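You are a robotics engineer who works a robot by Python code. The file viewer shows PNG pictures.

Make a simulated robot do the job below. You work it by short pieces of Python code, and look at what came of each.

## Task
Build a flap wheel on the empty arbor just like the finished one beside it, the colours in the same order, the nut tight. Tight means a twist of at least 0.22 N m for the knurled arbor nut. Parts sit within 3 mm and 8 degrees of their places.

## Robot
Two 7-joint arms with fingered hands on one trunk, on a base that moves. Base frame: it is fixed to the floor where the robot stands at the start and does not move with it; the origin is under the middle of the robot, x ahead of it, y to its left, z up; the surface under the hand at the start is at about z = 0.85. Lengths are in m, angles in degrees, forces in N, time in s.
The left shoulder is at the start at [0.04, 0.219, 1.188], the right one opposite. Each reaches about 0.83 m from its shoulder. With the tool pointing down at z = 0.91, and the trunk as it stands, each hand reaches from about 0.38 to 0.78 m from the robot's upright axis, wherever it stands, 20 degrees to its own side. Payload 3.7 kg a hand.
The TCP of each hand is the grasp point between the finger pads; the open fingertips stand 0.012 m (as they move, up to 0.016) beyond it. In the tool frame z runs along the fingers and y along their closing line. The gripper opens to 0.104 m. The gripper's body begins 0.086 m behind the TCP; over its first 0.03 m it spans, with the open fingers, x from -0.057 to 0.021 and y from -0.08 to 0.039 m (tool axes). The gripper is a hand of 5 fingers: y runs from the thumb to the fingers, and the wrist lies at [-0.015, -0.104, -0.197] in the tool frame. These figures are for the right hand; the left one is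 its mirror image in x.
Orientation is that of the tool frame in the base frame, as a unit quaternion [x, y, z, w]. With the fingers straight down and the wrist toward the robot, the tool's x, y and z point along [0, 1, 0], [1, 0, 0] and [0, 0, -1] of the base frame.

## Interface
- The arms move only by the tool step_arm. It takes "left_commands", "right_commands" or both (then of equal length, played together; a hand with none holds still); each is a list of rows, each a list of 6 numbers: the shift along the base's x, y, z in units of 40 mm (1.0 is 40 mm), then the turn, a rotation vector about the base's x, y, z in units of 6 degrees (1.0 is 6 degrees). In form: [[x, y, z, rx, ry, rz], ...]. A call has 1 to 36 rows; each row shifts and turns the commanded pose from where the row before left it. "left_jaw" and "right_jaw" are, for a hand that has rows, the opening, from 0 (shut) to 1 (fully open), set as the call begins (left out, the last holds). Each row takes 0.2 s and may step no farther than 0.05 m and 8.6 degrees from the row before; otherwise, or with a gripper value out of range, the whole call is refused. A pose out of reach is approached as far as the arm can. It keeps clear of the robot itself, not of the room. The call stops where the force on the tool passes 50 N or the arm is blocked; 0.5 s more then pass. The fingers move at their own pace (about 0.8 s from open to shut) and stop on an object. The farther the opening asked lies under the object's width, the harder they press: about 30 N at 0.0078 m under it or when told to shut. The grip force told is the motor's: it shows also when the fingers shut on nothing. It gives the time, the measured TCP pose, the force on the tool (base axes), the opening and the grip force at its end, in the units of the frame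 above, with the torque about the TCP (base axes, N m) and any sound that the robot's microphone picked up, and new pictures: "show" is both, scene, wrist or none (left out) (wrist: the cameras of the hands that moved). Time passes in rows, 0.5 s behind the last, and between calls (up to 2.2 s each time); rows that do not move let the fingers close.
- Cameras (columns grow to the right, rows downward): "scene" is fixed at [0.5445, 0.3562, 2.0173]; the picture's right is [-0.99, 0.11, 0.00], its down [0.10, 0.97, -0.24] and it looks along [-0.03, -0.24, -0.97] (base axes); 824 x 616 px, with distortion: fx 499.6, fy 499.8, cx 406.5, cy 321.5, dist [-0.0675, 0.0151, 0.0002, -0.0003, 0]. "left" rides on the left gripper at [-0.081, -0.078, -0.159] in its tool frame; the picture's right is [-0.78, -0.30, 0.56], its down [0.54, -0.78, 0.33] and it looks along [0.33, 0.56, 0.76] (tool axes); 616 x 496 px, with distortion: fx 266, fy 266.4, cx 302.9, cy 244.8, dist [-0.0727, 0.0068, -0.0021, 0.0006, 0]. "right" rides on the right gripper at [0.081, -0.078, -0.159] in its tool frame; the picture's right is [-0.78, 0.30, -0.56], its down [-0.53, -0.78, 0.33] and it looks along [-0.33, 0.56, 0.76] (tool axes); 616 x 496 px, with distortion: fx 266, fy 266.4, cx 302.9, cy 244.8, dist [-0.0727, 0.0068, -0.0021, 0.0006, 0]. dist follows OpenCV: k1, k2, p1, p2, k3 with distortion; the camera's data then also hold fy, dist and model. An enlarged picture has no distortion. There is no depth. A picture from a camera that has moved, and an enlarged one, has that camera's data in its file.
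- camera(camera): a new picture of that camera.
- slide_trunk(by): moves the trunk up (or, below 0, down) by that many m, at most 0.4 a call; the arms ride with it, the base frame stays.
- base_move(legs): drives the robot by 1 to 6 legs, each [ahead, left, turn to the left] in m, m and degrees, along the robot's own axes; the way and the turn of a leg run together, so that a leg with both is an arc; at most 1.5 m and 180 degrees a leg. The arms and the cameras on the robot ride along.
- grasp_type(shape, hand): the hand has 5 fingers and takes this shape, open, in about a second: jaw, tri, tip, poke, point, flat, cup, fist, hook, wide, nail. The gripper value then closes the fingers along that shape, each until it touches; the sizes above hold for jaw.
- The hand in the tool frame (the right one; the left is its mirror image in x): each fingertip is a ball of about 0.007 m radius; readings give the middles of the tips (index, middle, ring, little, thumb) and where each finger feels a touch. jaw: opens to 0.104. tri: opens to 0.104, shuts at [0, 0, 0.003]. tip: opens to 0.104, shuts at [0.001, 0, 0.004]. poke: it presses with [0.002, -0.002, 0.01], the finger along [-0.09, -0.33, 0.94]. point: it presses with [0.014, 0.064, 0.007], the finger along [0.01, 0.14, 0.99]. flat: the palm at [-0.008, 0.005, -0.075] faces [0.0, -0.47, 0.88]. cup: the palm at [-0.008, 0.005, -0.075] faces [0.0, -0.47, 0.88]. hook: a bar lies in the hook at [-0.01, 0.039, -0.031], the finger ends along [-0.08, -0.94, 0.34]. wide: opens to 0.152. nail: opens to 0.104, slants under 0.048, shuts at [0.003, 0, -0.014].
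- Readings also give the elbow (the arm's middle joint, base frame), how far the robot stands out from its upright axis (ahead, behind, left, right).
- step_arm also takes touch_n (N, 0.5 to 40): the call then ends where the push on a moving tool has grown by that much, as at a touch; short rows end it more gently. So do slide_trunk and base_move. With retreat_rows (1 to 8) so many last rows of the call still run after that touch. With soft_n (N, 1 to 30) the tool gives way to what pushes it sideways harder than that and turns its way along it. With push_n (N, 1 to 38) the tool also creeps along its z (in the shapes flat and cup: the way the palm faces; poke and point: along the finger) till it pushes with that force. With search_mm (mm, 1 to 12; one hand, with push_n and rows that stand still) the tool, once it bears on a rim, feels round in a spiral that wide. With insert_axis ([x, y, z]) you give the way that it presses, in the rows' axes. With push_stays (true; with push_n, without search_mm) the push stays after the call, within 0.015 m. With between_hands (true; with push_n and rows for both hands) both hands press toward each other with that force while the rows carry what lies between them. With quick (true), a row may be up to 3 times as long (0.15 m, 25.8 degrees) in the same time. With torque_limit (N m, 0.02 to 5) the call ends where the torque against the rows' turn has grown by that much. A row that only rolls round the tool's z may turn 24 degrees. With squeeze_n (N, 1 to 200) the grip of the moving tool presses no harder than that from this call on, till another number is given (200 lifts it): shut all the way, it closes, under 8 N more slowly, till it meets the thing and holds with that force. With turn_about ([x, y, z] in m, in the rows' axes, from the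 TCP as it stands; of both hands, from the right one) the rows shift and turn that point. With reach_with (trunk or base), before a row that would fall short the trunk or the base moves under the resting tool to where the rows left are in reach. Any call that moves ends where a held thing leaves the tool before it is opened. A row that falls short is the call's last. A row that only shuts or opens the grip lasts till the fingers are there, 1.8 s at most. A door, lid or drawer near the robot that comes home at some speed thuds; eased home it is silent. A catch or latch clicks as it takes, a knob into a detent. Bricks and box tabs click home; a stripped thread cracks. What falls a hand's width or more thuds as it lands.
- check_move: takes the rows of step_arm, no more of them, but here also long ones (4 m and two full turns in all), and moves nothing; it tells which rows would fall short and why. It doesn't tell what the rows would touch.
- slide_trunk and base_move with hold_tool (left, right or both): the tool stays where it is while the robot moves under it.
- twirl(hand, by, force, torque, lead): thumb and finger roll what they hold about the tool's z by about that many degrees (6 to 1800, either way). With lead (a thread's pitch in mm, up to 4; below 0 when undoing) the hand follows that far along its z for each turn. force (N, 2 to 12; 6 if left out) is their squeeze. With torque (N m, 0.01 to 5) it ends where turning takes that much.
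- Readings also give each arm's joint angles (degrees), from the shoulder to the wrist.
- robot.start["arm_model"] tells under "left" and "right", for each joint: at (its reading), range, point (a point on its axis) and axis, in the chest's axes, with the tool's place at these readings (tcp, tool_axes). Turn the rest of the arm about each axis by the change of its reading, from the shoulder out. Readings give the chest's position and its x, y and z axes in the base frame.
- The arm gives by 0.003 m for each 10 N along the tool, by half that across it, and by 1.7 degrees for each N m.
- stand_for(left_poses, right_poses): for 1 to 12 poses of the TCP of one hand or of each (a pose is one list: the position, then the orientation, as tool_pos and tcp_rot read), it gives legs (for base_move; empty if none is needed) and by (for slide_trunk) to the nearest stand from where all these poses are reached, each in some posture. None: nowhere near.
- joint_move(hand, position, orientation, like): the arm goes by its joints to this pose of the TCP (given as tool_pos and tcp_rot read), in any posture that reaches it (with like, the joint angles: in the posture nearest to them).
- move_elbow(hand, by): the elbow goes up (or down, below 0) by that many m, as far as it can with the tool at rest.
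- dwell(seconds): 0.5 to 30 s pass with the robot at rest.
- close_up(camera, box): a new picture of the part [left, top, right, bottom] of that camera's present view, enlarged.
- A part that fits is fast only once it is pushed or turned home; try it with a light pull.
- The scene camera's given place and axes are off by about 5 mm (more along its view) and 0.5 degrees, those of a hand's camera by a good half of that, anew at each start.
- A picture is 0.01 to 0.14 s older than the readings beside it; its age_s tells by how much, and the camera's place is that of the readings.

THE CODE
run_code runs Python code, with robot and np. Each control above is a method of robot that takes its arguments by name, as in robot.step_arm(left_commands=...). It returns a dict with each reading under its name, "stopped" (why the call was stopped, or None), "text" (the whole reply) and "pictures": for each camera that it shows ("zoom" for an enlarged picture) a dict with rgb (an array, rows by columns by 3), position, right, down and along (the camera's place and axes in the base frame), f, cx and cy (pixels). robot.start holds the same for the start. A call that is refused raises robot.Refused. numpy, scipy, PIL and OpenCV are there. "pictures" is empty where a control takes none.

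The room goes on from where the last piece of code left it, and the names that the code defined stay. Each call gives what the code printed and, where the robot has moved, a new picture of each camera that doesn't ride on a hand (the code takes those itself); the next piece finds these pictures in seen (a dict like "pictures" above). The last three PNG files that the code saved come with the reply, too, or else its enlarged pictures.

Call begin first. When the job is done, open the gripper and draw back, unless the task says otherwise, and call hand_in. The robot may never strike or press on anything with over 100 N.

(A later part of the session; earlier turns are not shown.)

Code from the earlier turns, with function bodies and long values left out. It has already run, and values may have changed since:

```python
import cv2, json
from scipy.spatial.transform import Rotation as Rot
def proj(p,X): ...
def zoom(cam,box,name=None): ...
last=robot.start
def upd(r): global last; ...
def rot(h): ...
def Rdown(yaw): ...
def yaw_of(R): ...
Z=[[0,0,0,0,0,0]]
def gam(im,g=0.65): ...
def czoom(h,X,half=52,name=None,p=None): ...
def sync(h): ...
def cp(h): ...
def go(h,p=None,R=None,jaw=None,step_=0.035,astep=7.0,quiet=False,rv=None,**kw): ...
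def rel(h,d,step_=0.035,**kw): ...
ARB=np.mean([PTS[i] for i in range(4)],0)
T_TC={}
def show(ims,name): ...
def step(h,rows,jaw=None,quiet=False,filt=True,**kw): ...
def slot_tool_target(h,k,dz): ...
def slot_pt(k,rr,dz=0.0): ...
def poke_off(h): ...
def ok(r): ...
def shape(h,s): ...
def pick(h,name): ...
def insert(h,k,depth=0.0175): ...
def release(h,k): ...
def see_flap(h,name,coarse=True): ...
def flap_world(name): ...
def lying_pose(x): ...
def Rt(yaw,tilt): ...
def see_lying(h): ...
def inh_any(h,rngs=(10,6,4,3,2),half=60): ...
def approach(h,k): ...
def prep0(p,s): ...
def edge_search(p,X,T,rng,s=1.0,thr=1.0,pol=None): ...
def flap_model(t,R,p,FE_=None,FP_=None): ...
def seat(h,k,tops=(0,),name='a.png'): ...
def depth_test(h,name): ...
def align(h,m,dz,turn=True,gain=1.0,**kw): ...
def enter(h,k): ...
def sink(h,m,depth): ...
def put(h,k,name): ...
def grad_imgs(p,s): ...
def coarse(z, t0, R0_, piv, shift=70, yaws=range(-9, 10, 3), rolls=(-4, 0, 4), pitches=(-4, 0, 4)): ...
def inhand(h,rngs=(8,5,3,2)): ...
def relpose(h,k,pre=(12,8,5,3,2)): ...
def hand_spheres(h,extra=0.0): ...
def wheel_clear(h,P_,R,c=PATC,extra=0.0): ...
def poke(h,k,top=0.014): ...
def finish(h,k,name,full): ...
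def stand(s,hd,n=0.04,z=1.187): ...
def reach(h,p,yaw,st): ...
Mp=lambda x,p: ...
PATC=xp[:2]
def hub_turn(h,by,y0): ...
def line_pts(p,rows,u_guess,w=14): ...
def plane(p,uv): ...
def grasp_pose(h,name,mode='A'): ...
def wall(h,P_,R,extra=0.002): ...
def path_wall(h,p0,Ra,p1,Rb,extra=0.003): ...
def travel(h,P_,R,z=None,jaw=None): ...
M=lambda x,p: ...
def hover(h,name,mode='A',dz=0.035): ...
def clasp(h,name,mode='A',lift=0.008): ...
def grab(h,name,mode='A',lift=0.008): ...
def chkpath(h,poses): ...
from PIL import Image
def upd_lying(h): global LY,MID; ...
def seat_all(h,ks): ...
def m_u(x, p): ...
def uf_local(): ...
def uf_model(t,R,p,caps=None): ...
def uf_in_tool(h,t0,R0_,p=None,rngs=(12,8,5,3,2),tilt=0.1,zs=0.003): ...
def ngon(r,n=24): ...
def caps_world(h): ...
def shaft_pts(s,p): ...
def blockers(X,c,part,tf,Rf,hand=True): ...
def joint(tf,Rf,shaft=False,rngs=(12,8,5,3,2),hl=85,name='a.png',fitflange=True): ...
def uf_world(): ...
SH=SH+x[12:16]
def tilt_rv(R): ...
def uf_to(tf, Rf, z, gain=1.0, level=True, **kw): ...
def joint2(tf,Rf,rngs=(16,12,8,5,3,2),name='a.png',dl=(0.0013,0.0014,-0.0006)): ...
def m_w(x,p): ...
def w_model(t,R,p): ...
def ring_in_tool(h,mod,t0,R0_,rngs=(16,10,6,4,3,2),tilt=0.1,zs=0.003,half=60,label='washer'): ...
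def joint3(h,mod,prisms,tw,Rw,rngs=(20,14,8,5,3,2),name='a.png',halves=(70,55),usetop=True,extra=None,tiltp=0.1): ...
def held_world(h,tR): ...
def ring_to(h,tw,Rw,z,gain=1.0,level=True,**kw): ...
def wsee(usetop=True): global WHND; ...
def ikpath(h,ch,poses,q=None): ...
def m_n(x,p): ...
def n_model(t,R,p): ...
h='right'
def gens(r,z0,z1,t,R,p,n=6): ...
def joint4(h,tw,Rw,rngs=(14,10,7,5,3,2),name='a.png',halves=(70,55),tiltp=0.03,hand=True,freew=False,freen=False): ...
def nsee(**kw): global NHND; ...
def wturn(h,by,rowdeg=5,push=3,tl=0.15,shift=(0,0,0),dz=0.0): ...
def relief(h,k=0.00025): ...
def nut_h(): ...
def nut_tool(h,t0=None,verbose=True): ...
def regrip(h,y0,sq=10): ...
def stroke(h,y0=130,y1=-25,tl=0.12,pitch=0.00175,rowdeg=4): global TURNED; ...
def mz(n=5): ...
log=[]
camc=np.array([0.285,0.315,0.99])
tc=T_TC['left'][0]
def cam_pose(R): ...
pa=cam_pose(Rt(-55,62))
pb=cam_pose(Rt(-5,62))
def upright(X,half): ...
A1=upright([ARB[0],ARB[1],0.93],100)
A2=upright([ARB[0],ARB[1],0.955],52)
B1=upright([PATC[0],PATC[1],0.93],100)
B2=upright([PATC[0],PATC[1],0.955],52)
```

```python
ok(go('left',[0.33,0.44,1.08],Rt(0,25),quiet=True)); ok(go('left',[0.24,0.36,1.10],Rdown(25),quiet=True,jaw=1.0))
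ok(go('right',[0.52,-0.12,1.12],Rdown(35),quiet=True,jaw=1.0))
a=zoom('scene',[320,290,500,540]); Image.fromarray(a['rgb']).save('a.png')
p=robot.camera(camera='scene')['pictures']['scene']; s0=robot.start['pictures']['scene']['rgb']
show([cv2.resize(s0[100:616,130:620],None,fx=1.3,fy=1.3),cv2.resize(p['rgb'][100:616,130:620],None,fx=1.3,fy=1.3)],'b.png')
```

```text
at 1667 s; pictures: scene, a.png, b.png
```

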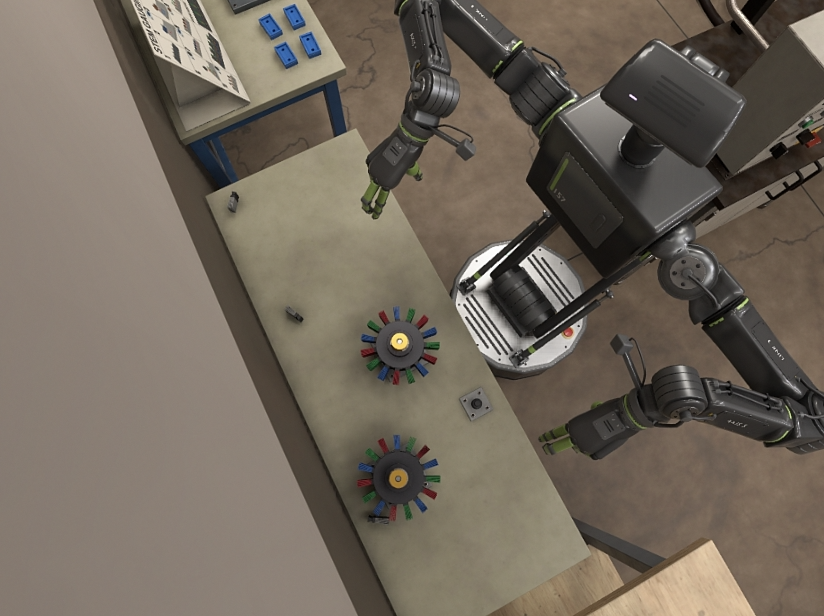

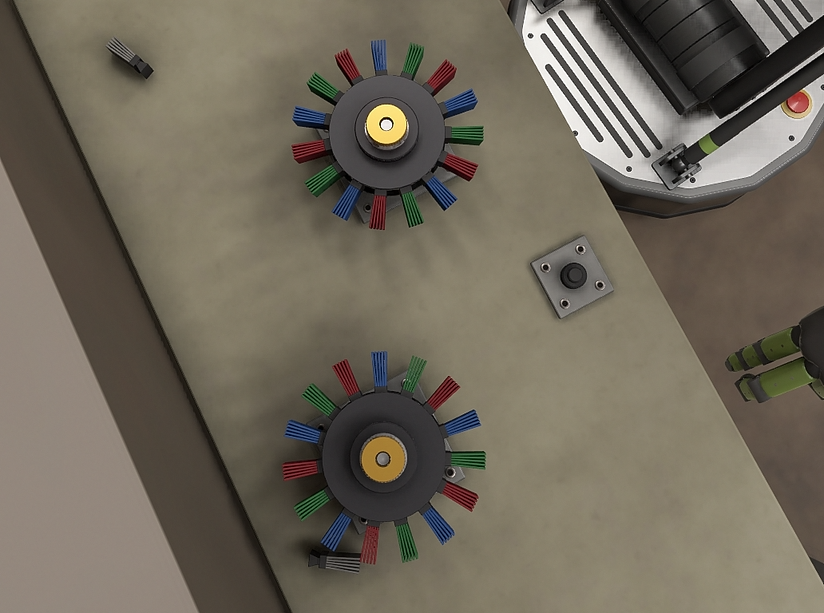

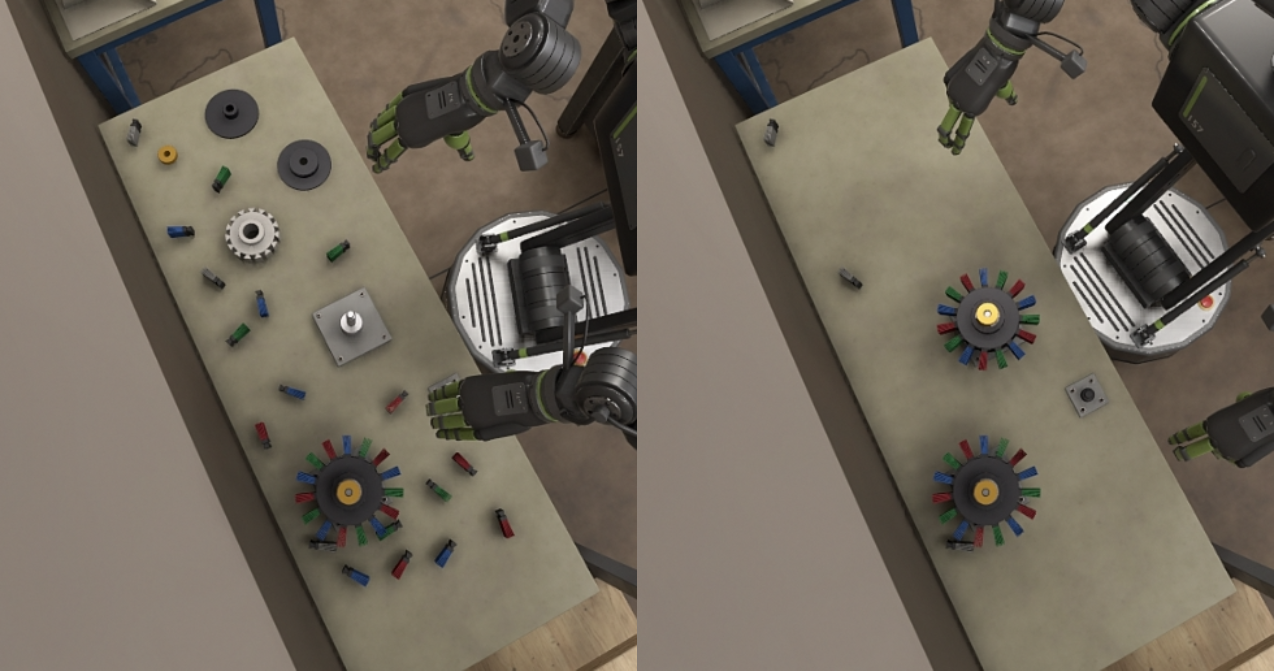

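Request:
hand_in()

```text
Handed in.
```

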